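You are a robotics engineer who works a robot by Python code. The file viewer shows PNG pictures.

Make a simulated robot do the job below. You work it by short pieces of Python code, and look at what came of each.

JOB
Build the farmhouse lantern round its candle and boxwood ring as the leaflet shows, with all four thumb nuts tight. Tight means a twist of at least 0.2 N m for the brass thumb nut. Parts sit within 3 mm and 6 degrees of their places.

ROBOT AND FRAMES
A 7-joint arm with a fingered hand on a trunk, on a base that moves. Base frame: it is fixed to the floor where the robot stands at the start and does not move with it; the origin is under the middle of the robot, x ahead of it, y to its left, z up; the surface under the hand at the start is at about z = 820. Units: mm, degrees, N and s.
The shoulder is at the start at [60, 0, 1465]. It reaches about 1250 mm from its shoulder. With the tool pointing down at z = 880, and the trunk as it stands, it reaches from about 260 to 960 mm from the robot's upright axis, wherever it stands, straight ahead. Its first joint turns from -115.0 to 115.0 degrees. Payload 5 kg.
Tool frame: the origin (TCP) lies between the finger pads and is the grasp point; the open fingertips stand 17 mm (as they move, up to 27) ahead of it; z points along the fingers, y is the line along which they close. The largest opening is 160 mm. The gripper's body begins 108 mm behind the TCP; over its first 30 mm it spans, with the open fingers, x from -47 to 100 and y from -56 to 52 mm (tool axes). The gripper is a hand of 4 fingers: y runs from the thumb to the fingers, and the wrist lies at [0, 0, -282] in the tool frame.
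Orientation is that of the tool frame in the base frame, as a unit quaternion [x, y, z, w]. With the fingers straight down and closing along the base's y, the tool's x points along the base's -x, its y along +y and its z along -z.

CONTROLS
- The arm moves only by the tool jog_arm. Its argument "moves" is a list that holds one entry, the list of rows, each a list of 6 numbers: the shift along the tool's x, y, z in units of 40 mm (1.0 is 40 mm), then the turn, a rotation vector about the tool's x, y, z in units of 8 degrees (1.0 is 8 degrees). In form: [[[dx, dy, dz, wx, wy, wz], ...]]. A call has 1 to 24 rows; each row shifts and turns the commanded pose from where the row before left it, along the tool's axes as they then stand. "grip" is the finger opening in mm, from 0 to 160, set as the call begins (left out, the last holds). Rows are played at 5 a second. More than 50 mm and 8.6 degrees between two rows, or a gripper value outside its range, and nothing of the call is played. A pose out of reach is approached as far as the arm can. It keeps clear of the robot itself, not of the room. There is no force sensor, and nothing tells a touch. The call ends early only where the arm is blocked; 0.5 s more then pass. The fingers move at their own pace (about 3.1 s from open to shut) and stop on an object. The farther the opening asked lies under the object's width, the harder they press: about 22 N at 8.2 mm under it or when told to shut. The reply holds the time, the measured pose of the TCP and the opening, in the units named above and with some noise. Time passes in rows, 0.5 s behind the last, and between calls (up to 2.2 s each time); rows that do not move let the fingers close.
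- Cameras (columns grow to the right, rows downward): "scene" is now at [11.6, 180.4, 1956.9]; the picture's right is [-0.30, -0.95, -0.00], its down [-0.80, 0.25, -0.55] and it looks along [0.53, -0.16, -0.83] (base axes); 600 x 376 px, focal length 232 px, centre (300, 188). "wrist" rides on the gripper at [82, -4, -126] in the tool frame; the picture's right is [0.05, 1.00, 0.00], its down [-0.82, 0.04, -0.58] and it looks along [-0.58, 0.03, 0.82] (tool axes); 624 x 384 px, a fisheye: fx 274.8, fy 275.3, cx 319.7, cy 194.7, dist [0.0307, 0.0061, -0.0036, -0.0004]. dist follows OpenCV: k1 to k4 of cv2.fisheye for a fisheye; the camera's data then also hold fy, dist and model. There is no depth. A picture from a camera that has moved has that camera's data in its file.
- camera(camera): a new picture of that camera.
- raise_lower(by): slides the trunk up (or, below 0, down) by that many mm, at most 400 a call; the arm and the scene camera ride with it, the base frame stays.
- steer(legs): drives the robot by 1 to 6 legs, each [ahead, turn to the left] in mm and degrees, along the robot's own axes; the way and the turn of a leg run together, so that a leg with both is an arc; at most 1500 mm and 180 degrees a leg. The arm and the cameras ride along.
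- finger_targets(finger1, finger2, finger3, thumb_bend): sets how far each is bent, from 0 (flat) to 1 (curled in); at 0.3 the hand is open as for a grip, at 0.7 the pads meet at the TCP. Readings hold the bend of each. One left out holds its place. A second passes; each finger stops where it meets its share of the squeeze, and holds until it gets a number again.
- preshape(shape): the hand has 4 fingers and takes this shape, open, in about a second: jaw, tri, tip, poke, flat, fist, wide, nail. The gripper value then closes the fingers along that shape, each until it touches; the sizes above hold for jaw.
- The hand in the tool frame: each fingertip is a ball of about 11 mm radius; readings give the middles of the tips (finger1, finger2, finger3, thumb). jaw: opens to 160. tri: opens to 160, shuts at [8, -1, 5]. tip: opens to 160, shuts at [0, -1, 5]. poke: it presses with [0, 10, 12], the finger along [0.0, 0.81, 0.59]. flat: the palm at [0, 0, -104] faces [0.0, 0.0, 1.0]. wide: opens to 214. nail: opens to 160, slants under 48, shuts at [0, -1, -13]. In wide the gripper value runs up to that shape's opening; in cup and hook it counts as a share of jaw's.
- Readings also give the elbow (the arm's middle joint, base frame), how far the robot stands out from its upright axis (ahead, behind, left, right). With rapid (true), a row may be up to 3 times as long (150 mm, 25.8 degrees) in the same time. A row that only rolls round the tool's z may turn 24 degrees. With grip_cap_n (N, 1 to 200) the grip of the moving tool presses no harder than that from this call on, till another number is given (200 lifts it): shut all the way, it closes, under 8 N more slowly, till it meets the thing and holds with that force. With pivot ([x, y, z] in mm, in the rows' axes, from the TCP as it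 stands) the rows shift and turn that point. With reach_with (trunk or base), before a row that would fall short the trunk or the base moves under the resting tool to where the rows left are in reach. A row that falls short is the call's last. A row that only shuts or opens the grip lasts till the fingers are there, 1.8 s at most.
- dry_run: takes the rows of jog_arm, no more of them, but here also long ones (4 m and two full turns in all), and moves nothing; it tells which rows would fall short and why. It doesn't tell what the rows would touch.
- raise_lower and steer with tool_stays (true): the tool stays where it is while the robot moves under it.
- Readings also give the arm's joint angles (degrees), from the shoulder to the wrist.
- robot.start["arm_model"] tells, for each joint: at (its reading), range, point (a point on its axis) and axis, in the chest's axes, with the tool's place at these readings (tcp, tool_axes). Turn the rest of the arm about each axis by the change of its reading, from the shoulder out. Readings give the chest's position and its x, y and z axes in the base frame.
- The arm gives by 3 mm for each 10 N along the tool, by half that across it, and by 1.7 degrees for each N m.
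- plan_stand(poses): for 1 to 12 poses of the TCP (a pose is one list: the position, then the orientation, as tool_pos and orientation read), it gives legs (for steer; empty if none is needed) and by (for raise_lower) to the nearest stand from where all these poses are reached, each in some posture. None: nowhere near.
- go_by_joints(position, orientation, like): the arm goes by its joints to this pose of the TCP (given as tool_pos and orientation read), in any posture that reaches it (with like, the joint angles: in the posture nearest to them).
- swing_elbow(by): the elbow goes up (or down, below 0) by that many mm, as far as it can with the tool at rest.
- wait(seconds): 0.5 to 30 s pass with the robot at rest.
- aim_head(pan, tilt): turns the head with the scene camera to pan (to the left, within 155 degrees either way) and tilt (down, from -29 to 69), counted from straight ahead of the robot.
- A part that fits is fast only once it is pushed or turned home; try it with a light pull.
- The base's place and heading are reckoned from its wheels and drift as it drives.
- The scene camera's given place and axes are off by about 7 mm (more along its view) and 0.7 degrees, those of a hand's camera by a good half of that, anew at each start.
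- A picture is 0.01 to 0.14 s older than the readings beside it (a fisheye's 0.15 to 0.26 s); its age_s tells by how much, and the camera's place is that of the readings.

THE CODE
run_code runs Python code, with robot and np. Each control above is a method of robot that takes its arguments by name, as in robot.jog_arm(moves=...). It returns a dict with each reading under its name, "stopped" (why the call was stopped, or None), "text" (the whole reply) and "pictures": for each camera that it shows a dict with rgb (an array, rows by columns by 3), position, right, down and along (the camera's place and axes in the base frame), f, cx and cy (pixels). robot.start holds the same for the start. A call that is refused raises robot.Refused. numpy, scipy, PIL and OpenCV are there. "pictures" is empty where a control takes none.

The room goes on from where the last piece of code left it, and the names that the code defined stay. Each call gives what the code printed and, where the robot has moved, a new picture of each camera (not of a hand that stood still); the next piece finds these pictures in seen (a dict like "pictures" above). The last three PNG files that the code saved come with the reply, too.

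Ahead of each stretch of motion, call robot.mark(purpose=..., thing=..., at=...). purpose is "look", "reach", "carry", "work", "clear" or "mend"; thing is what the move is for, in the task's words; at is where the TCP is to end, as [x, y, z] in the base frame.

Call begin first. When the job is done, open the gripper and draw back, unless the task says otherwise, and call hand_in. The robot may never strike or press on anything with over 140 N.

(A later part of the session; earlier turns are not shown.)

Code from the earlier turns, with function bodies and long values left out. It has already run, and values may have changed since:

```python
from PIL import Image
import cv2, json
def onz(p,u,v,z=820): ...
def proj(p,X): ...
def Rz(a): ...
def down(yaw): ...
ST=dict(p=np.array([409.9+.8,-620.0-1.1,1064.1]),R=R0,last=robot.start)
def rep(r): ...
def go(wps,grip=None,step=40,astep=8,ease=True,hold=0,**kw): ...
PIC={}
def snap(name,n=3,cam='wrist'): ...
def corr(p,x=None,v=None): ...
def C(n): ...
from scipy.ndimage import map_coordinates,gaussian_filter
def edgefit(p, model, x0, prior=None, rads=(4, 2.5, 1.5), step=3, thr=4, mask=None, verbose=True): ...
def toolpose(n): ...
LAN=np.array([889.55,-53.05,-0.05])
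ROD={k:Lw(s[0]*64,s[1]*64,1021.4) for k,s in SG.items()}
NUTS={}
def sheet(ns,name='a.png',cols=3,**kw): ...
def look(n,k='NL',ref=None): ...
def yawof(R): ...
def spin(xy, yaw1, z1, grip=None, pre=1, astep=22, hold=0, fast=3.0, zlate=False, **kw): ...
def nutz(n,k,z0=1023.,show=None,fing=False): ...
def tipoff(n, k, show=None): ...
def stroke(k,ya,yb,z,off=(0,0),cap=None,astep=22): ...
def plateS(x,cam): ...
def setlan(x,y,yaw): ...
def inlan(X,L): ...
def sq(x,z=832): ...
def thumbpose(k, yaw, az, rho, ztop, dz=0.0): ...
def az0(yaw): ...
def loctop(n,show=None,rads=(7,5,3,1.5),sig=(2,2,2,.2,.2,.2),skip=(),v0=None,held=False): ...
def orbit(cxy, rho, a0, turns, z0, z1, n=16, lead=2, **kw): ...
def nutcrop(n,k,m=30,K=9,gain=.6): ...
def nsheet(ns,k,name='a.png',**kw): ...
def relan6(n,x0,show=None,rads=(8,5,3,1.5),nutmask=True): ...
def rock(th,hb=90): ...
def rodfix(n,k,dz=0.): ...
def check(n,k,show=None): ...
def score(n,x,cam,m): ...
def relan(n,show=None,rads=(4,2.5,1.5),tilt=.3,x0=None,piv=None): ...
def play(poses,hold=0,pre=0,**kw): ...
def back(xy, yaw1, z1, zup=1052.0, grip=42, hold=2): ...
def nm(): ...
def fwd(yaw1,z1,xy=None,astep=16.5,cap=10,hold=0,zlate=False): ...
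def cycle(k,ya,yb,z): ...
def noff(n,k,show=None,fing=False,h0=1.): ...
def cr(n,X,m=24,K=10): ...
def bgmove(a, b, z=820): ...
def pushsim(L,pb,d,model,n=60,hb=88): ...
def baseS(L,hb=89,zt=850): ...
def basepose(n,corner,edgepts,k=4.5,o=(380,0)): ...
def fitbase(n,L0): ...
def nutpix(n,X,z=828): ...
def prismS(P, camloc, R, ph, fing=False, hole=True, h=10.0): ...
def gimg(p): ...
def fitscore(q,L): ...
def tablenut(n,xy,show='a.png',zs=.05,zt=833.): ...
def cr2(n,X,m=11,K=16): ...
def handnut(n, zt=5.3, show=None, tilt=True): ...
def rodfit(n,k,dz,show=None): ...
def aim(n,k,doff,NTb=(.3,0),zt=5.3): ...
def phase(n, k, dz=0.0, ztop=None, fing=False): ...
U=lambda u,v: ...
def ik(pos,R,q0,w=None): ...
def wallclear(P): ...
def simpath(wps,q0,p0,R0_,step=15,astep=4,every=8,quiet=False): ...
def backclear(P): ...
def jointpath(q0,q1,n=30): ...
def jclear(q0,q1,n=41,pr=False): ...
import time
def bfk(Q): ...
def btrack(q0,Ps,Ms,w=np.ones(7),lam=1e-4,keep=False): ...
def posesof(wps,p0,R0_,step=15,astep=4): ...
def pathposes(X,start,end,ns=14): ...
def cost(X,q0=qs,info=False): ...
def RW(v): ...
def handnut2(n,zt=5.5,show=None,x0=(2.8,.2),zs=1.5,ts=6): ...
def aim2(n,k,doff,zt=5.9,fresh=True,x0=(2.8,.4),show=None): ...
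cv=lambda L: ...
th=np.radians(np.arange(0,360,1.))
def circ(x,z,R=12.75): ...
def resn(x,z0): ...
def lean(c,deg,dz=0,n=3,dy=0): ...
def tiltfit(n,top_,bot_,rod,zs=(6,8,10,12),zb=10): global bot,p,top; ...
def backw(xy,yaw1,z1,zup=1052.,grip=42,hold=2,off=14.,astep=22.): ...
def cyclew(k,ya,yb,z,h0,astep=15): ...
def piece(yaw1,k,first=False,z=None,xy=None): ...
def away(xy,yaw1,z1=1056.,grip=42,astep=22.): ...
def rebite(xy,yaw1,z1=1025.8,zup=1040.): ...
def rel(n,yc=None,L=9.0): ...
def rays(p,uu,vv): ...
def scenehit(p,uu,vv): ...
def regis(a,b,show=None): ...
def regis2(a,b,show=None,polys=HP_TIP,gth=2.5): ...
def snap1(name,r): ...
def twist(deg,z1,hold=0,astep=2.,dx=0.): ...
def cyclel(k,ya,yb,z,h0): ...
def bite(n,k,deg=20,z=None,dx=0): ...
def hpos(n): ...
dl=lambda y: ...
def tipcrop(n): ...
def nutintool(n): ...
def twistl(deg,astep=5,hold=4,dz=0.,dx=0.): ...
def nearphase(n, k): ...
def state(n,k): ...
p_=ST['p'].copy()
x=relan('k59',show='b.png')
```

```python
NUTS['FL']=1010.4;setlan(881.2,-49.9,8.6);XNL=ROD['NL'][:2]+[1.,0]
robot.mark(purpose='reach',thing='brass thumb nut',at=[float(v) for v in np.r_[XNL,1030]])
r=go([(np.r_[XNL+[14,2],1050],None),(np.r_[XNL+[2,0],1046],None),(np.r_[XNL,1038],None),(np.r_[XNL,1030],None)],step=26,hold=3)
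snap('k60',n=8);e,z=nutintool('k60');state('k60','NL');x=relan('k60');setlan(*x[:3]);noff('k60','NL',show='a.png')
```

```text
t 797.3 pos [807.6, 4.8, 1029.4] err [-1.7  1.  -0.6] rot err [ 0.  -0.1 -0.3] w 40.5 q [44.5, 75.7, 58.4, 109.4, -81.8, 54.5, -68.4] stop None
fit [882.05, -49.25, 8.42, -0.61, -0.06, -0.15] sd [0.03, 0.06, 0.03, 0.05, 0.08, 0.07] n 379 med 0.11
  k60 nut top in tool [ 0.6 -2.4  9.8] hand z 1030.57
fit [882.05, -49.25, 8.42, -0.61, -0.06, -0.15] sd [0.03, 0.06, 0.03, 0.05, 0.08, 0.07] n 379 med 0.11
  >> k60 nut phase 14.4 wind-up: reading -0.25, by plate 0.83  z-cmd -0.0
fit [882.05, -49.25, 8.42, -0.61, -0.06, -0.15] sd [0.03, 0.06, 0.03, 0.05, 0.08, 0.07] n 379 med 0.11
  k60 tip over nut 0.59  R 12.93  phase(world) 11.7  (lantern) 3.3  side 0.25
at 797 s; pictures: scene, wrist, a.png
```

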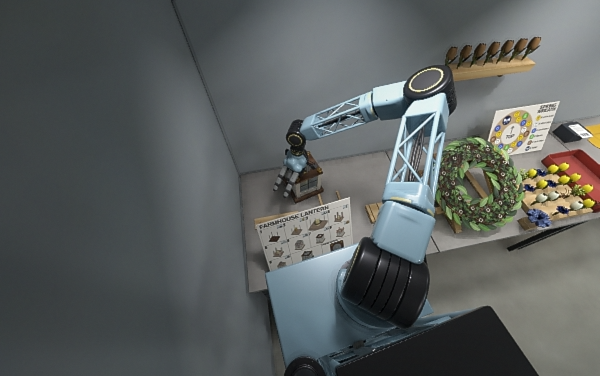

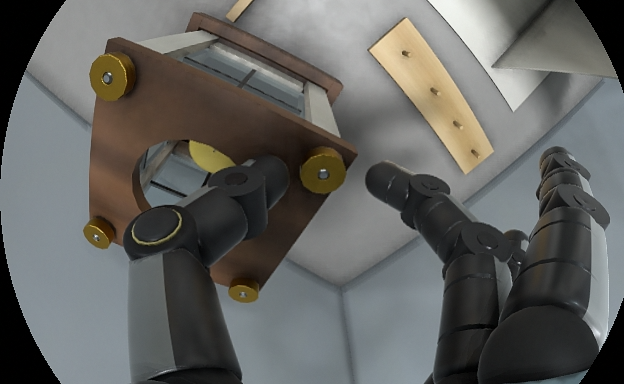

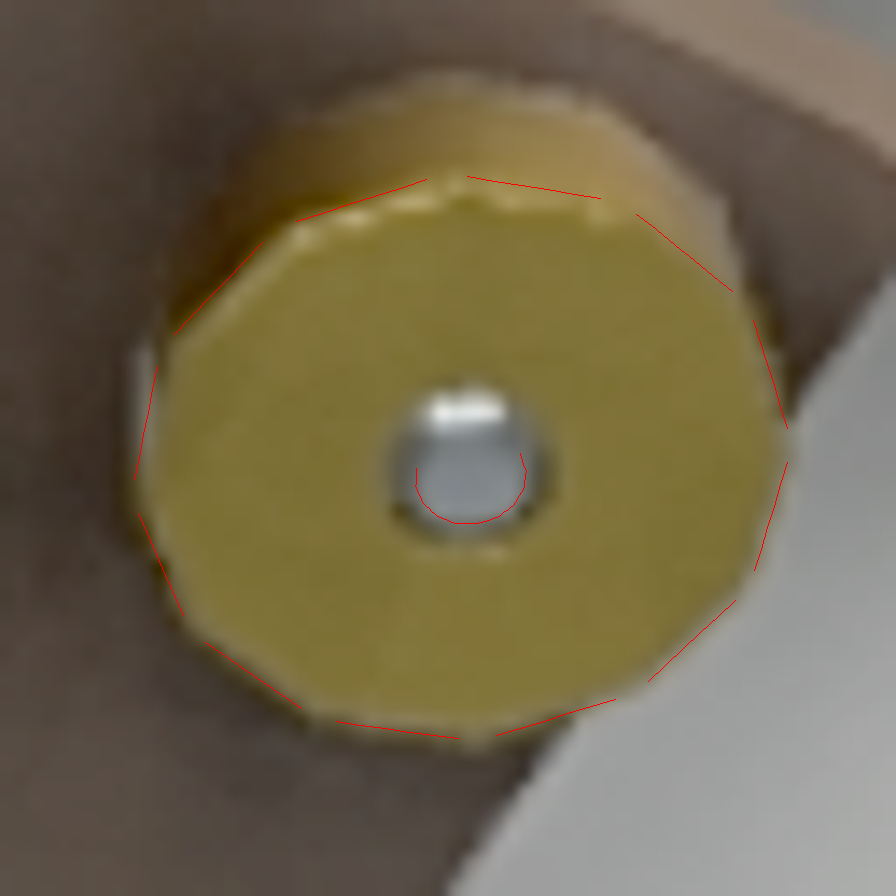

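```python
robot.mark(purpose='work',thing='brass thumb nut',at=[float(v) for v in np.r_[XNL,1030]])
p_=ST['p']+down(36).apply([.6,-1.,0]);R=ST['R']
r=play([(np.r_[p_[:2],z],R) for z in(1028.5,1028.5,1028.5,1028.5,1028.5,1026,1023.5,1021)],hold=4,grip=0,grip_cap_n=200);snap('k61',n=8);state('k61','NL')
r=twistl(20);snap('k62',n=8);state('k62','NL');sheet(['k60','k61','k62'],'a.png')
```

```text
t 800.2 pos [810.1, 2.2, 1025.6] err [ 0.6 -0.4  4.6] rot err [-0.4 -0.6 -0.3] w 21.7 q [44.2, 75.7, 57.8, 109.1, -82.4, 54.0, -68.2] stop None
  elbow [588.3, -316.3, 1569.7] tips [[29.5, 119.2, -11.0], [-0.4, 23.0, 6.0], [-30.3, 124.2, -14.2], [0.5, -21.2, 2.9]]
fit [882.27, -50.57, 8.51, -1.86, -0.09, -0.16] sd [0.03, 0.07, 0.03, 0.06, 0.09, 0.06] n 374 med 0.13
  >> k61 nut phase 14.1 wind-up: reading -0.12, by plate 0.88  z-cmd 3.9
t 802.4 pos [811.3, 1.8, 1026.3] err [ 1.8 -0.8  5.3] rot err [ 0.  -0.5 -0.3] w 18.9 q [44.4, 75.3, 57.4, 109.6, -83.0, 52.3, -48.0] stop None
  elbow [587.7, -319.2, 1567.8] tips [[30.6, 114.3, -6.3], [-0.1, 19.9, 5.2], [-29.8, 114.4, -5.7], [0.2, -16.8, 3.3]]
fit [880.7, -49.75, 8.46, -0.78, -0.04, -0.01] sd [0.04, 0.06, 0.03, 0.06, 0.08, 0.05] n 356 med 0.05
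  >> k62 nut phase 24.7 wind-up: reading -0.17, by plate 0.87  z-cmd 5.5
at 803 s; pictures: scene, wrist, a.png
```

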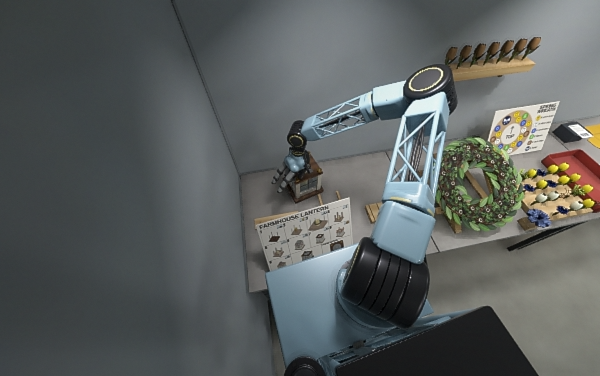

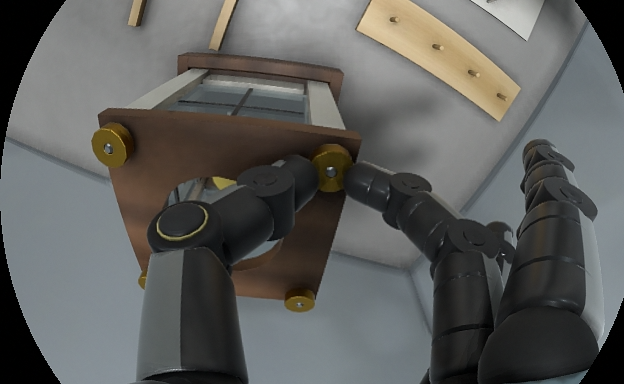

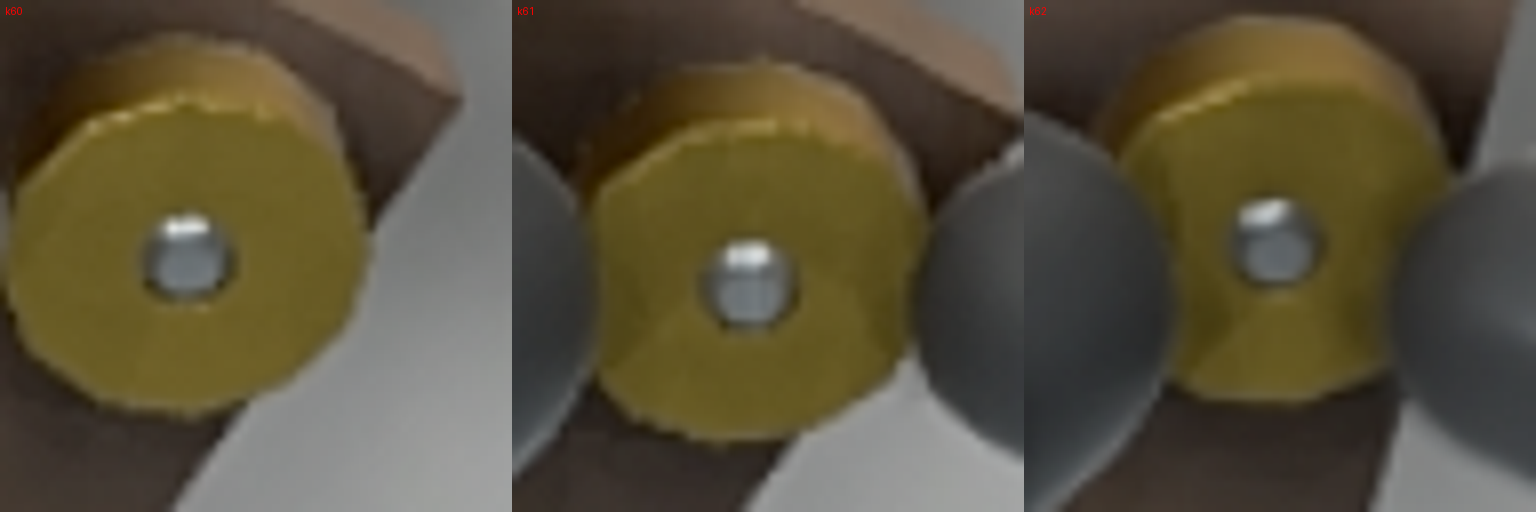

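```python
r=robot.wait(seconds=1.);rep(r);print(r['fingertips']);snap('k63',n=8);state('k63','NL')
for n_ in('k60','k61','k62','k63'):phase(n_,'NL',relan(n_)[3],fing=n_!='k60')
sheet(['k60','k61','k62','k63'],'a.png',cols=2)
```

```text
t 804.1 pos [811.5, 1.9, 1026.5] err [ 2.  -0.7  5.5] rot err [-0.1 -0.4 -0.3] w 18.8 q [44.3, 75.4, 57.4, 109.3, -82.7, 52.5, -48.2] stop None
[[29.7, 118.1, -9.5], [-0.4, 19.4, 3.9], [-29.8, 116.5, -8.1], [0.2, -16.8, 3.3]]
fit [880.58, -50.21, 8.56, -0.21, -0.15, -0.09] sd [0.04, 0.06, 0.03, 0.07, 0.09, 0.05] n 360 med 0.05
  >> k63 nut phase 24.0 wind-up: reading -0.17, by plate 0.77  z-cmd 6.1
fit [882.05, -49.23, 8.41, -0.62, -0.09, -0.13] sd [0.03, 0.06, 0.03, 0.05, 0.08, 0.07] n 381 med 0.11
  k60 phase 12.5 amp 0.07 res 0.07
fit [882.27, -50.57, 8.51, -1.86, -0.09, -0.16] sd [0.03, 0.07, 0.03, 0.06, 0.09, 0.06] n 374 med 0.13
  k61 phase 29.5 amp 0.10 res 0.06
fit [880.7, -49.75, 8.46, -0.78, -0.04, -0.01] sd [0.04, 0.06, 0.03, 0.06, 0.08, 0.05] n 356 med 0.05
  k62 phase 26.1 amp 0.14 res 0.08
fit [880.58, -50.21, 8.56, -0.21, -0.15, -0.09] sd [0.04, 0.06, 0.03, 0.07, 0.09, 0.05] n 360 med 0.05
  k63 phase 28.2 amp 0.14 res 0.07
at 805 s; pictures: scene, wrist, a.png
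```

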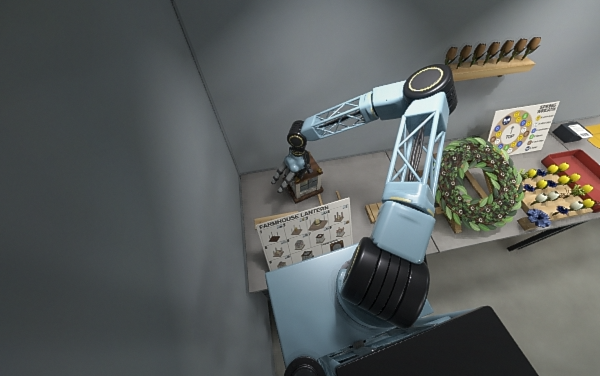

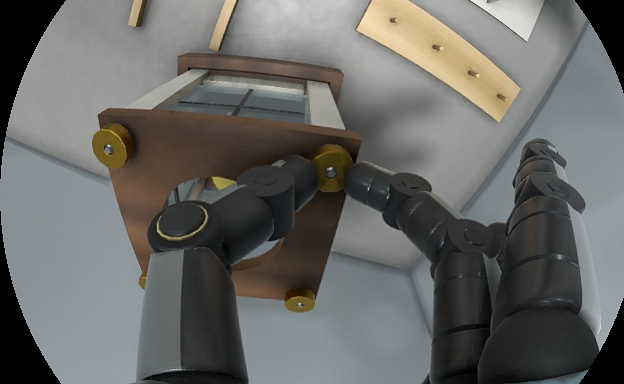

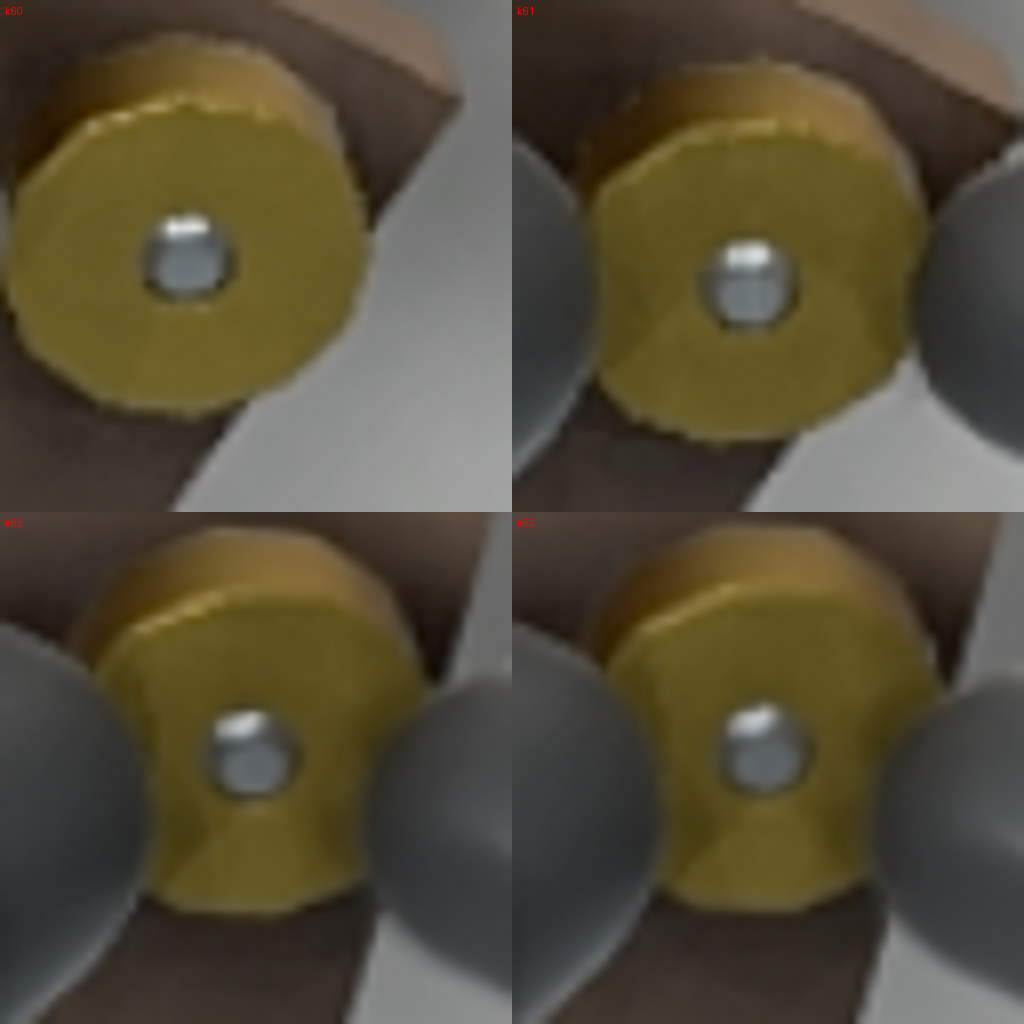

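```python
def unwrap(n,k,zt=1020.6):
    x=relan(n);p=C(n);uv=tipcrop(n);c=onz(p,uv[0],uv[1],zt+x[3]) if uv is not None else np.r_[ROD[k][:2],zt+x[3]]
    a=p['position']-c;az=np.degrees(np.arctan2(a[1],a[0]));im=gimg(p)['rgb'].astype(float);rs=np.arange(10.5,15.5,.04);rows=[]
    ts=np.arange(A0,A0+120,.16)
    for off,z in((0,-9.7),(0,-.2),(180,-.2)):
        T_,R_=np.meshgrid(np.radians(ts+off),rs);P=c+np.stack([R_*np.cos(T_),R_*np.sin(T_),z+0*R_],-1);u=proj(p,P.reshape(-1,3))
        w=np.stack([map_coordinates(im[...,i],[u[:,1],u[:,0]],order=3,mode='nearest') for i in range(3)],-1).reshape(len(rs),len(ts),3)[::-1]
        w=(w-np.percentile(w,1))/(np.percentile(w,99)-np.percentile(w,1))*255;rows.append(w)
    o=np.clip(np.vstack(rows),0,255).astype(np.uint8).copy()
    for t in range(int(np.ceil(A0/30))*30,A0+120,30):o[::6,int((t-A0)/.16)]=[255,0,0]
    cv2.putText(o,n,(5,15),0,.5,(255,255,255));return o
A0=145
ims=[unwrap(n_,'NL') for n_ in('k60','k61','k62','k63')];Image.fromarray(np.vstack([np.hstack(ims[:2]),np.hstack(ims[2:])])).save('a.png')
```

```text
fit [882.05, -49.23, 8.41, -0.62, -0.09, -0.13] sd [0.03, 0.06, 0.03, 0.05, 0.08, 0.07] n 381 med 0.11
fit [882.27, -50.57, 8.51, -1.86, -0.09, -0.16] sd [0.03, 0.07, 0.03, 0.06, 0.09, 0.06] n 374 med 0.13
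fit [880.7, -49.75, 8.46, -0.78, -0.04, -0.01] sd [0.04, 0.06, 0.03, 0.06, 0.08, 0.05] n 356 med 0.05
fit [880.58, -50.21, 8.56, -0.21, -0.15, -0.09] sd [0.04, 0.06, 0.03, 0.07, 0.09, 0.05] n 360 med 0.05
at 805 s; pictures: a.png
```

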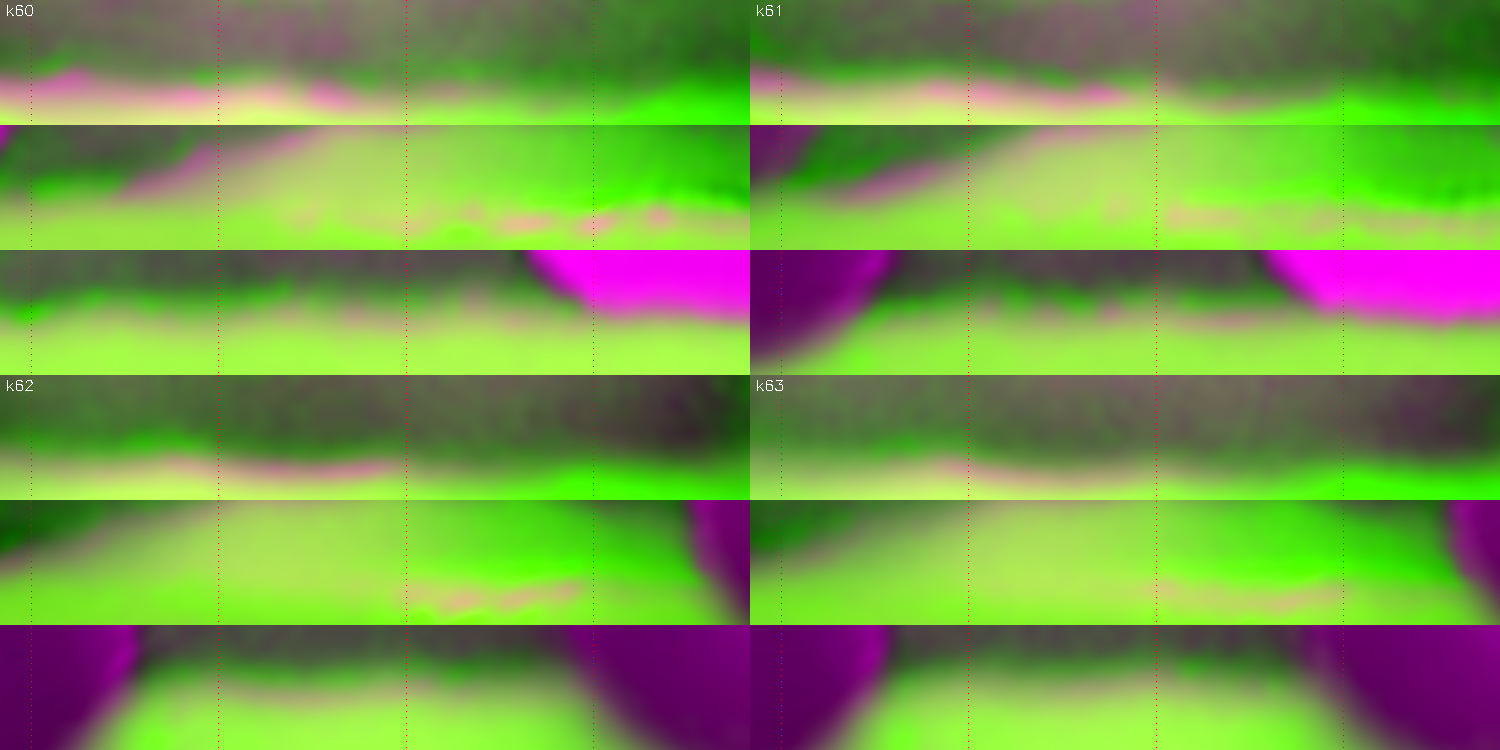

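```python
p_=ST['p'].copy();R=ST['R'];robot.mark(purpose='work',thing='brass thumb nut',at=[float(p_[0]),float(p_[1]),1032.])
r=play([(np.r_[p_[:2],z],R) for z in(1025,1030,1037,1043)],grip=34)
r=play([(ST['p'].copy(),R)],hold=3,grip=3);snap('k64',n=8);state('k64','NL');x=relan('k64');pt,Rt=toolpose('k64');setlan(*x[:3]);print('rod in tool',Rt.inv().apply(ROD['NL']+[0,0,x[3]]-pt).round(1))
L_=LAN.copy()
for n_,k,l0 in(('m30','NL',None),('m44','NR',None)):
    try:
        pt0,_=toolpose(n_);best=None
        if n_=='m30':x0=None
        x=relan(n_,x0=[880.2,-50,8.9] if n_=='m44' else np.r_[np.array([800.1,-43.5])-Rz(-11).apply([-64,64,0])[:2],-11.]);setlan(*x[:3]);noff(n_,k)
    except Exception as e:print(n_,e)
setlan(*L_)
for n_,k in(('k60','NR'),('k62','NR'),('k59','FR'),('k54','FR')):
    x=relan(n_);setlan(*x[:3])
    try:noff(n_,k)
    except Exception as e:print(n_,e)
setlan(*L_)
```

```text
t 806.5 pos [809.1, 3.7, 1041.6] err [-0.4  1.1 -1.4] rot err [-0.  -0.  -0.1] w 34.3 q [44.9, 73.8, 58.1, 110.4, -81.0, 52.8, -48.6] stop None
  elbow [579.3, -316.4, 1581.4] tips [[29.8, 122.2, -13.2], [0.0, 27.8, 5.9], [-29.6, 120.9, -11.7], [0.3, -29.3, 3.6]]
t 809.1 pos [809.1, 3.7, 1041.4] err [-0.4  1.1 -1.6] rot err [-0.  -0.  -0.2] w 0.1 q [44.8, 73.9, 58.1, 110.4, -81.0, 52.8, -48.6] stop None
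  elbow [579.3, -316.4, 1581.4] tips [[29.7, 108.1, -2.4], [0.0, 8.0, 5.6], [-30.1, 105.7, -0.7], [0.0, -8.6, 3.1]]
fit [880.41, -49.39, 8.64, 0.21, -0.04, 0.01] sd [0.04, 0.06, 0.03, 0.07, 0.09, 0.06] n 346 med 0.08
  >> k64 nut phase 0.2 wind-up: reading -0.10, by plate 0.76  z-cmd -0.5
fit [880.41, -49.39, 8.64, 0.21, -0.04, 0.01] sd [0.04, 0.06, 0.03, 0.07, 0.09, 0.06] n 346 med 0.08
rod in tool [ 0.6 -0.2 20.9]
fit [837.59, -126.88, -19.02, 4.19, 2.15, 0.58] sd [0.35, 0.31, 0.14, 0.6, 0.32, 0.38] n 49 med 0.6
  m30 tip over nut 0.49  R 12.92  phase(world) 16.2  (lantern) 5.2  side -0.02
fit [880.21, -51.1, 9.04, -0.32, 0.18, -0.31] sd [0.04, 0.06, 0.04, 0.08, 0.05, 0.06] n 383 med 0.12
  m44 tip over nut 0.61  R 12.89  phase(world) 12.4  (lantern) 3.3  side -0.18
fit [882.05, -49.24, 8.42, -0.62, -0.07, -0.15] sd [0.03, 0.06, 0.03, 0.05, 0.08, 0.07] n 376 med 0.11
  k60 tip over nut 0.53  R 12.87  phase(world) 21.3  (lantern) 12.9  side -0.02
fit [880.7, -49.75, 8.46, -0.78, -0.04, -0.01] sd [0.04, 0.06, 0.03, 0.06, 0.08, 0.05] n 356 med 0.05
  k62 tip over nut 0.89  R 12.72  phase(world) 18.0  (lantern) 9.5  side -0.06
fit [881.77, -49.86, 8.6, 0.39, 0.54, 0.34] sd [0.07, 0.11, 0.07, 0.12, 0.15, 0.15] n 242 med 0.07
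  k59 tip over nut 0.70  R 12.81  phase(world) 4.4  (lantern) 25.8  side -0.10
fit [880.6, -49.34, 9.2, -0.62, -0.35, -0.4] sd [0.17, 0.45, 0.17, 0.45, 0.32, 0.31] n 194 med 0.04
  k54 tip over nut 0.82  R 12.66  phase(world) 5.4  (lantern) 26.2  side -0.05
at 809 s; pictures: scene, wrist
```

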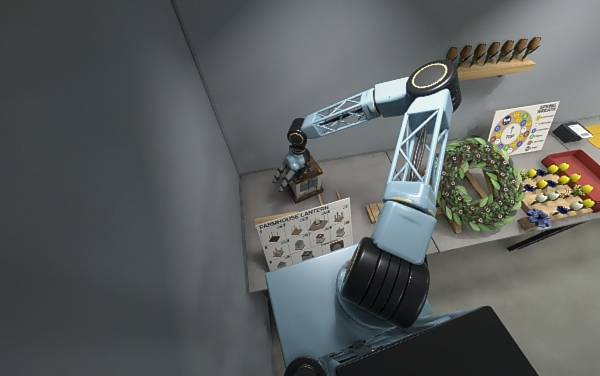

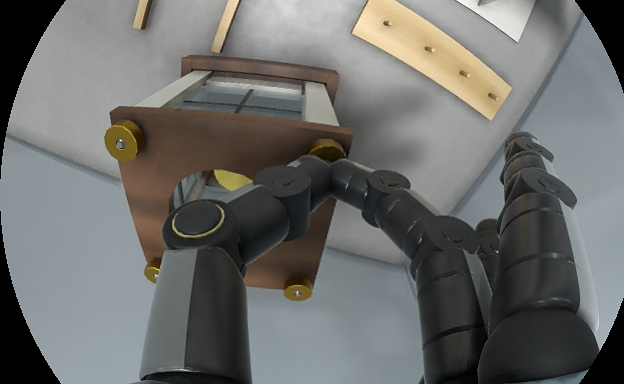

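```python
import io,contextlib
def quiet(f,*a,**k):
    with contextlib.redirect_stdout(io.StringIO()):return f(*a,**k)
def phase2(n,k,x):
    # twelve-gon fit of the top face and the near lower edge, with free centre
    p=C(n);c=Rz(x[2]).apply([dict(NL=-64,NR=-64,FL=64,FR=64)[k],dict(NL=64,NR=-64,FL=64,FR=-64)[k],0])+np.r_[x[:2],1020.6+x[3]];u,v=proj(p,c)[0];d=np.linalg.norm(p['position']-c);rp=275*14/d
    if not(rp+2<u<622-rp and rp*1.4<v<380-rp) or np.hypot(u-320,v-195)>285:return None
    im=p['rgb'].astype(float);Y=np.clip((im[...,0]-im[...,2])/(im[...,0]+20),0,1)
    rr=proj(p,c+10.5*np.c_[np.cos(th[::10]),np.sin(th[::10]),0*th[::10]])
    if (map_coordinates(Y,[rr[:,1],rr[:,0]],order=1)<.3).sum()>1:return None
    q=gimg(p);cam=p['position']-c;out=[]
    for ph0 in(0,7.5,15,22.5):
        md=lambda y:prismS(lambda a,b_,z:np.r_[y[:2],c[2]]+[a,b_,z],cam,y[3],(ph0,y[2]),hole=False)
        y,L=edgefit(q,md,np.r_[c[:2],ph0,12.9],rads=(3,2,1.5,1.2),step=.7,thr=4,verbose=False);out.append((fitscore(q,L),(y[2]-x[2])%30))
    out.sort(reverse=True);return round(out[0][1],1),round(d)
names=[n for n in PIC if n in('m40','m44') or list(PIC).index(n)>=list(PIC).index('k16')];L_=LAN.copy();tab={k:[] for k in ROD};t0=time.time()
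for n_ in names:
    if n_[0]=='s' or PIC[n_]['rgb'].shape[1]!=624 or PIC[n_]['cp'][0]<780 or n_ in('k46','k46b','k42','k30','k31','k32','m51','k20'):continue
    setlan(880.4,-50,9.);x=quiet(relan,n_)
    for k in ROD:
        try:o_=phase2(n_,k,x)
        except Exception:o_=None
        if o_:tab[k].append((n_,)+tuple(float(v) for v in o_))
setlan(*L_)
for k in tab:print(k,tab[k])
print(time.time()-t0)
```

```text
NL [('m40', 25.1, 240.0), ('k21', 26.0, 212.0), ('k34', 15.2, 222.0), ('k38', 24.9, 229.0), ('k47', 9.5, 223.0), ('k48', 25.0, 225.0), ('k51', 28.8, 193.0), ('k52', 0.4, 175.0), ('k60', 6.4, 150.0), ('k61', 19.9, 147.0)]
NR [('m44', 3.6, 162.0), ('k16', 6.7, 245.0), ('k17', 5.0, 231.0), ('k18', 5.2, 226.0), ('k19', 4.8, 223.0), ('m52', 4.0, 192.0), ('k36', 4.9, 181.0), ('k37', 28.9, 165.0), ('k41', 4.9, 180.0), ('k43', 4.6, 158.0), ('k49', 7.4, 230.0), ('m60', 10.8, 226.0), ('k55', 6.9, 233.0), ('k60', 13.6, 163.0), ('k61', 7.7, 159.0), ('k62', 10.1, 175.0), ('k63', 13.5, 175.0), ('k64', 20.0, 188.0)]
FL [('k18', 12.8, 154.0), ('k19', 9.5, 150.0), ('k21', 6.1, 187.0), ('k26', 3.3, 266.0), ('k27', 19.2, 247.0), ('k28', 14.5, 244.0), ('k29', 13.8, 244.0), ('k33', 15.1, 242.0), ('k35', 13.0, 240.0), ('m45', 17.7, 240.0), ('m46', 15.2, 241.0), ('m47', 13.5, 239.0), ('m48', 17.5, 240.0), ('m49', 22.4, 239.0), ('k36', 3.3, 240.0), ('k41', 12.3, 239.0), ('k49', 20.6, 173.0), ('k50', 20.8, 148.0), ('m54', 28.4, 148.0), ('m55', 23.7, 148.0), ('m56', 29.0, 148.0), ('k51', 12.1, 172.0), ('k52', 11.4, 146.0), ('k55', 27.7, 163.0), ('k56', 26.3, 144.0), ('k59', 8.7, 165.0), ('k60', 8.2, 234.0), ('k61', 9.0, 232.0), ('k62', 6.8, 236.0), ('k63', 7.6, 236.0), ('k64', 7.5, 247.0)]
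FR [('k33', 1.4, 149.0), ('k35', 28.9, 149.0), ('m45', 13.5, 148.0), ('m46', 2.4, 149.0), ('m47', 16.3, 147.0), ('m48', 0.9, 149.0), ('m49', 15.6, 148.0), ('k36', 14.2, 149.0), ('k40', 28.5, 147.0), ('k41', 26.8, 147.0), ('k44', 19.6, 147.0), ('k48', 20.7, 152.0), ('m57', 24.9, 171.0), ('m58', 25.2, 189.0), ('k58', 25.8, 163.0), ('k59', 25.3, 174.0), ('k60', 28.4, 243.0), ('k61', 24.4, 239.0)]
81.36291885375977
at 809 s; pictures: none, as the robot has not moved
```

```python
p_=ST['p']+down(16).apply([.5,.3,0]);R=ST['R']
r=play([(p_,R)],hold=2,grip=5);t=np.array(r['fingertips'])
if 24<t[1,1]-t[3,1]<31:
    r=play([(np.r_[p_[:2],z],R) for z in(1038,1034,1030,1026,1023)],hold=4);snap('k65',n=8);state('k65','NL');sheet(['k63','k64','k65'],'a.png')
```

```text
t 810.6 pos [807.4, 4.3, 1041.1] err [-1.5  1.5 -1.9] rot err [-0.  -0.  -0.2] w 4.5 q [44.7, 73.8, 58.1, 110.5, -81.1, 52.7, -48.5] stop None
  elbow [582.2, -316.5, 1579.3] tips [[30.2, 124.1, -16.1], [0.0, 12.4, 6.0], [-30.3, 124.8, -14.2], [0.1, -14.9, 3.6]]
t 812.9 pos [808.0, 2.8, 1033.8] err [-0.9  0.  10.8] rot err [-0.4 -0.4 -0.1] w 8.4 q [44.3, 74.3, 57.5, 110.1, -82.2, 52.7, -47.8] stop None
  elbow [584.4, -312.4, 1577.4] tips [[30.2, 101.7, 1.0], [-0.6, 8.3, 3.8], [-30.3, 99.0, 2.8], [0.0, -11.6, 2.4]]
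fit [881.69, -49.67, 8.6, -0.9, -0.16, -0.15] sd [0.04, 0.06, 0.04, 0.07, 0.09, 0.06] n 343 med 0.07
  >> k65 nut phase 28.4 wind-up: reading -0.17, by plate 0.73  z-cmd 11.0
at 813 s; pictures: scene, wrist, a.png
```

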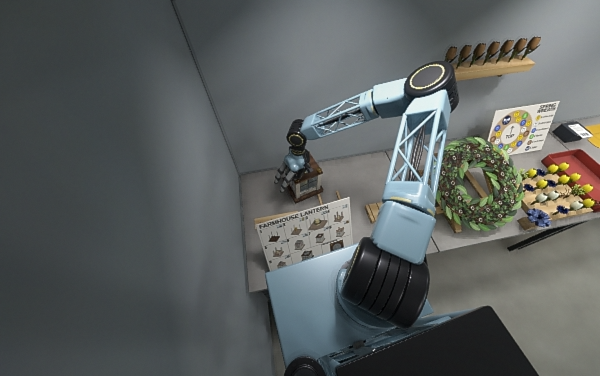

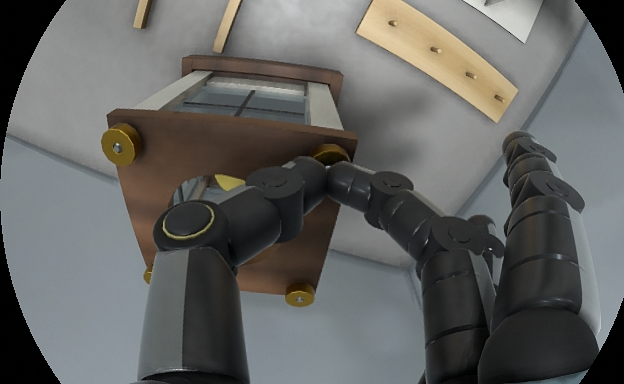

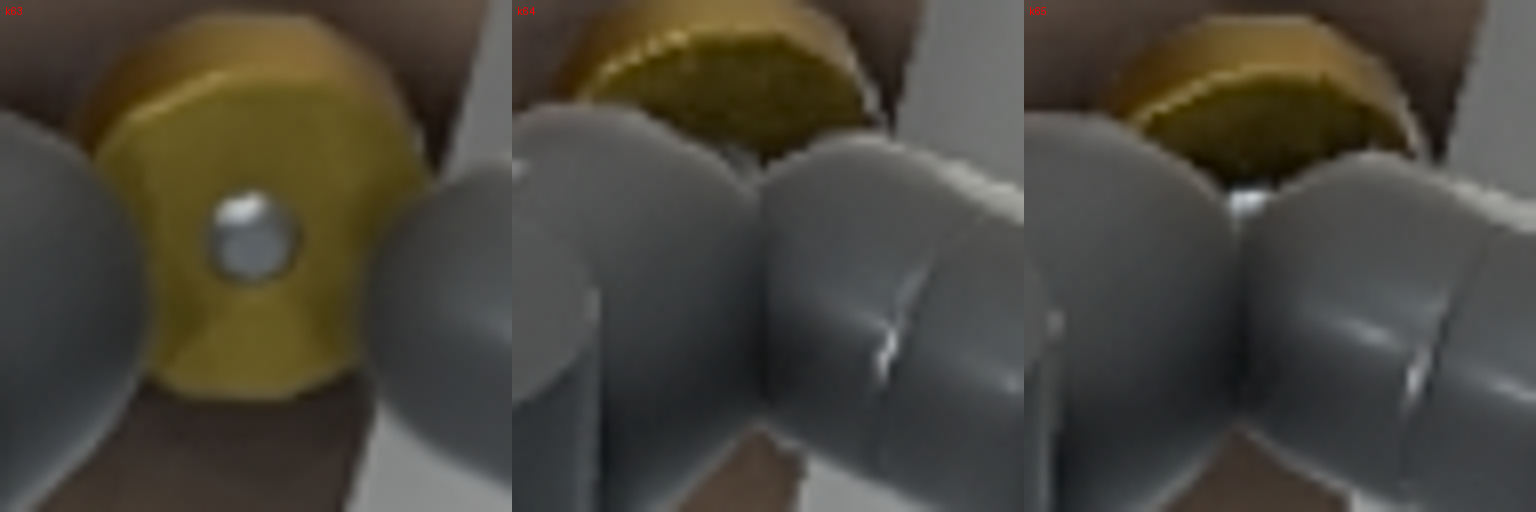

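```python
r=twistl(20);snap('k66',n=8);state('k66','NL');sheet(['k64','k65','k66'],'a.png')
```

```text
t 815.1 pos [809.8, 1.7, 1033.8] err [ 0.9 -1.1 10.8] rot err [-0.4 -0.7  0.2] w 9.1 q [44.2, 73.7, 56.6, 110.9, -83.8, 50.8, -26.8] stop None
  elbow [583.1, -312.8, 1586.2] tips [[30.3, 94.9, 4.6], [-0.4, 6.8, 1.2], [-29.5, 95.8, 4.1], [0.3, -10.7, 0.8]]
fit [881.03, -49.74, 8.69, -0.52, -0.11, -0.11] sd [0.08, 0.06, 0.06, 0.13, 0.13, 0.07] n 271 med 0.07
  >> k66 nut phase 0.6 wind-up: reading 0.38, by plate 1.19  z-cmd 11.0
at 815 s; pictures: scene, wrist, a.png
```

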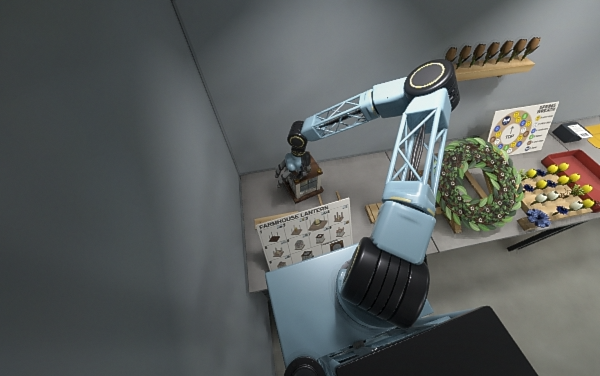

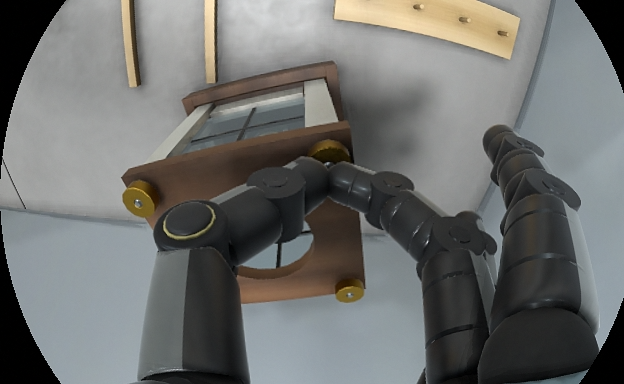

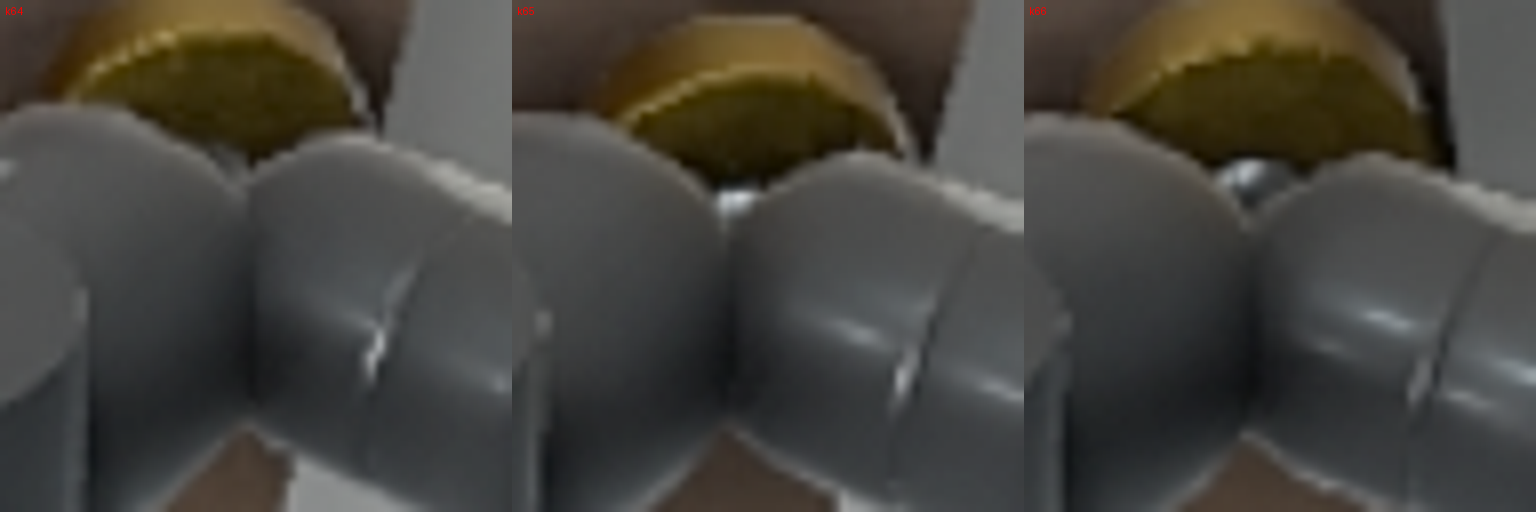

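```python
r=twistl(14,dz=-4.5,astep=3.5,dx=1.5);snap('k67',n=8);state('k67','NL');sheet(['k65','k66','k67'],'a.png')
```

```text
t 816.8 pos [810.3, 0.8, 1033.8] err [ 2.9 -2.3 15.3] rot err [-0.6 -0.5  0.6] w 9.2 q [43.8, 72.8, 55.9, 111.3, -84.2, 49.7, -12.4] stop None
  elbow [584.9, -310.6, 1588.6] tips [[30.3, 94.9, 4.6], [-0.3, 7.8, 2.1], [-29.5, 95.8, 4.1], [0.3, -10.7, 0.8]]
fit [879.41, -50.7, 8.52, 0.26, -0.16, 0.05] sd [0.09, 0.06, 0.04, 0.16, 0.09, 0.08] n 284 med 0.09
  >> k67 nut phase 25.6 wind-up: reading 0.56, by plate 1.54  z-cmd 16.0
at 817 s; pictures: scene, wrist, a.png
```

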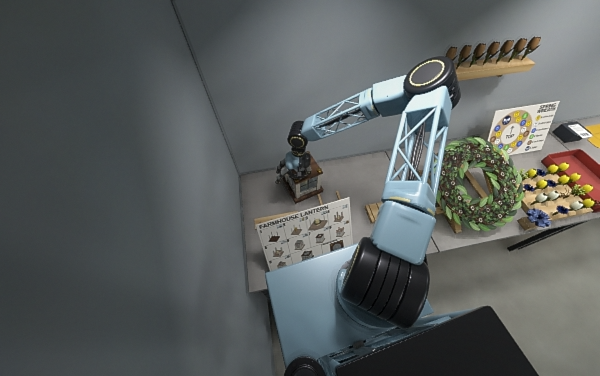

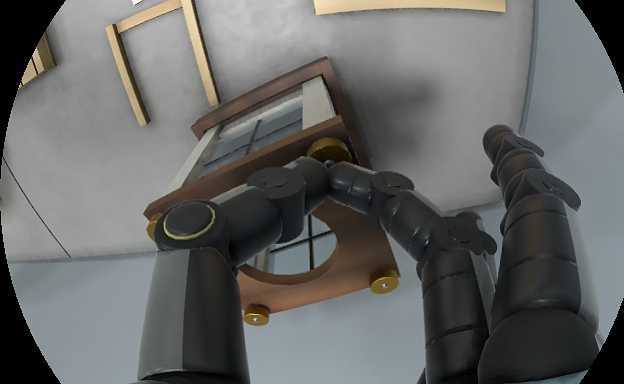

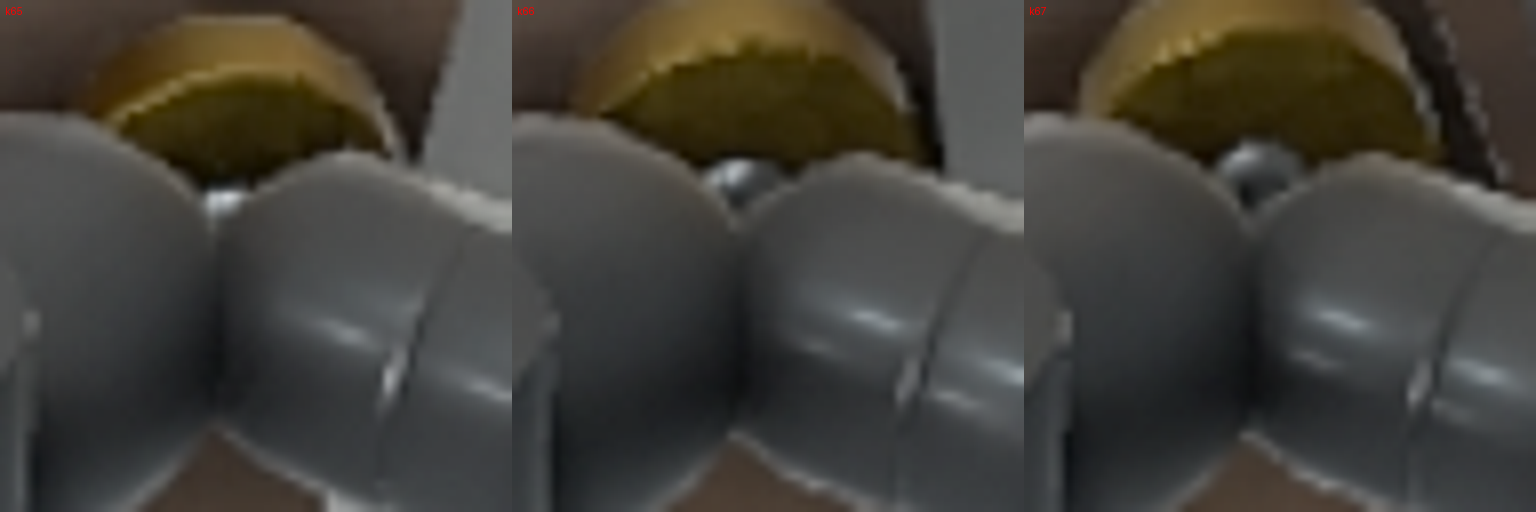

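```python
p_=ST['p'].copy();robot.mark(purpose='clear',thing='brass thumb nut',at=[float(p_[0]),float(p_[1]),1056.])
r=play([(np.r_[p_[:2],z],ST['R']) for z in(1024,1031,1039,1048,1056)],hold=3,grip=30);snap('k68',n=8);state('k68','NL');x=relan('k68');setlan(*x[:3]);bgmove('k67','k68');phase('k68','NL',x[3])
CAP=np.array([422,-262,855.])
for n_,p in PIC.items():
    if p['rgb'].shape[1]==624 and 'cp' in p:
        q=corr(p);d=np.linalg.norm(q['position']-CAP);uv=proj(q,CAP)[0]
        if d<420 and 30<uv[0]<600 and 20<uv[1]<370 and (CAP-q['position'])@q['along']>0:print(n_,round(d),uv.round(0),q['position'].round(0))
```

```text
t 818.7 pos [806.6, 5.1, 1055.1] err [-0.8  2.  -0.9] rot err [-0.   0.2  0. ] w 29.3 q [44.9, 71.3, 57.6, 112.6, -81.7, 50.4, -12.9] stop None
  elbow [575.2, -313.4, 1603.6] tips [[30.1, 124.8, -15.2], [-0.2, 25.5, 6.6], [-30.0, 121.8, -11.6], [-0.6, -27.9, 3.9]]
fit [881.95, -50.26, 8.54, -1.12, -0.1, -0.06] sd [0.09, 0.05, 0.04, 0.17, 0.08, 0.09] n 305 med 0.09
  >> k68 nut phase 29.8 wind-up: reading 0.04, by plate 1.00  z-cmd -1.0
fit [881.95, -50.26, 8.54, -1.12, -0.1, -0.06] sd [0.09, 0.05, 0.04, 0.17, 0.08, 0.09] n 305 med 0.09
k67 k68 move [-5.25, 3.714, 21.881, 0.625, 0.526, -0.539] sd [0.054, 0.027, 0.021, 0.005, 0.014, 0.002] 9454
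  k68 phase 27.4 amp 0.10 res 0.05
l1 349 [152.  52.] [ 341.  -77. 1139.]
d1 273 [419. 101.] [ 359. -382. 1092.]
d2 200 [474. 162.] [ 356. -387.  997.]
d3 178 [504. 194.] [ 356. -388.  961.]
k7 391 [595. 244.] [ 736. -447.  995.]
k12 246 [573. 162.] [ 618. -322.  992.]
k13 241 [590. 216.] [ 635. -308.  958.]
k14 245 [580. 229.] [ 641. -300.  958.]
k15 275 [539. 217.] [ 647. -322. 1001.]
k22 212 [510. 180.] [ 567. -330.  994.]
k23 193 [547. 202.] [ 575. -315.  959.]
k24 190 [548. 206.] [ 574. -315.  957.]
k25 381 [542. 157.] [ 690. -389. 1094.]
at 819 s; pictures: scene, wrist
```

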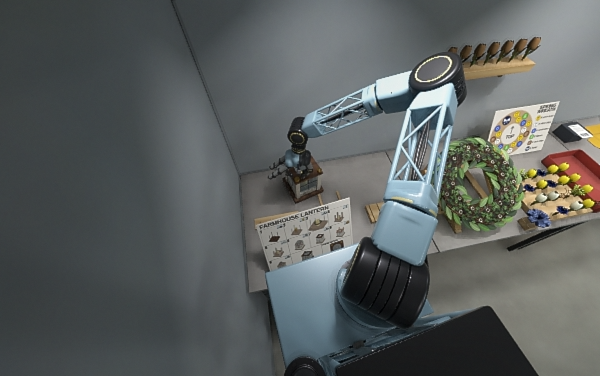

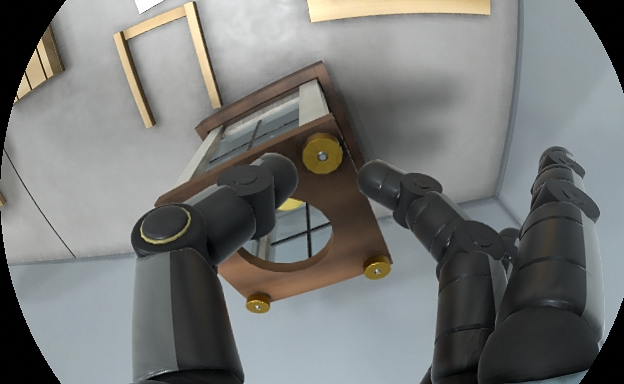

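```python
def crop(n,X,m=60,k=4):
    q=corr(PIC[n]);u,v=proj(q,X)[0].astype(int);im=np.pad(PIC[n]['rgb'],((100,100),(100,100),(0,0)));o=cv2.resize(im[v+100-m:v+100+m,u+100-m:u+100+m],(512,512),interpolation=cv2.INTER_CUBIC);cv2.putText(o,n,(5,15),0,.5,(255,0,0));return o
Image.fromarray(np.vstack([np.hstack([crop('l1',CAP,50),crop('d1',CAP,70),crop('d3',CAP,95)]),np.hstack([crop('k25',CAP,50),crop('k12',CAP,70),crop('k23',CAP,85)])])).save('a.png')
print([ (n,PIC[n]['rgb'].shape[1]) for n in list(PIC)[:25]])
Image.fromarray(PIC['l1']['rgb']).resize((1560,960),Image.LANCZOS).save('b.png')
```

```text
[('l1', 624), ('l2', 624), ('s1', 600), ('o1', 624), ('c1', 624), ('c2', 624), ('c3', 624), ('c4', 624), ('s2', 600), ('c5', 624), ('c6', 624), ('c7', 624), ('c8', 624), ('c9', 624), ('c10', 624), ('c11', 624), ('r1', 624), ('r2', 624), ('r3', 624), ('r4', 624), ('r5', 624), ('r6', 624), ('r7', 624), ('r8', 624), ('r9', 624)]
at 819 s; pictures: a.png, b.png
```

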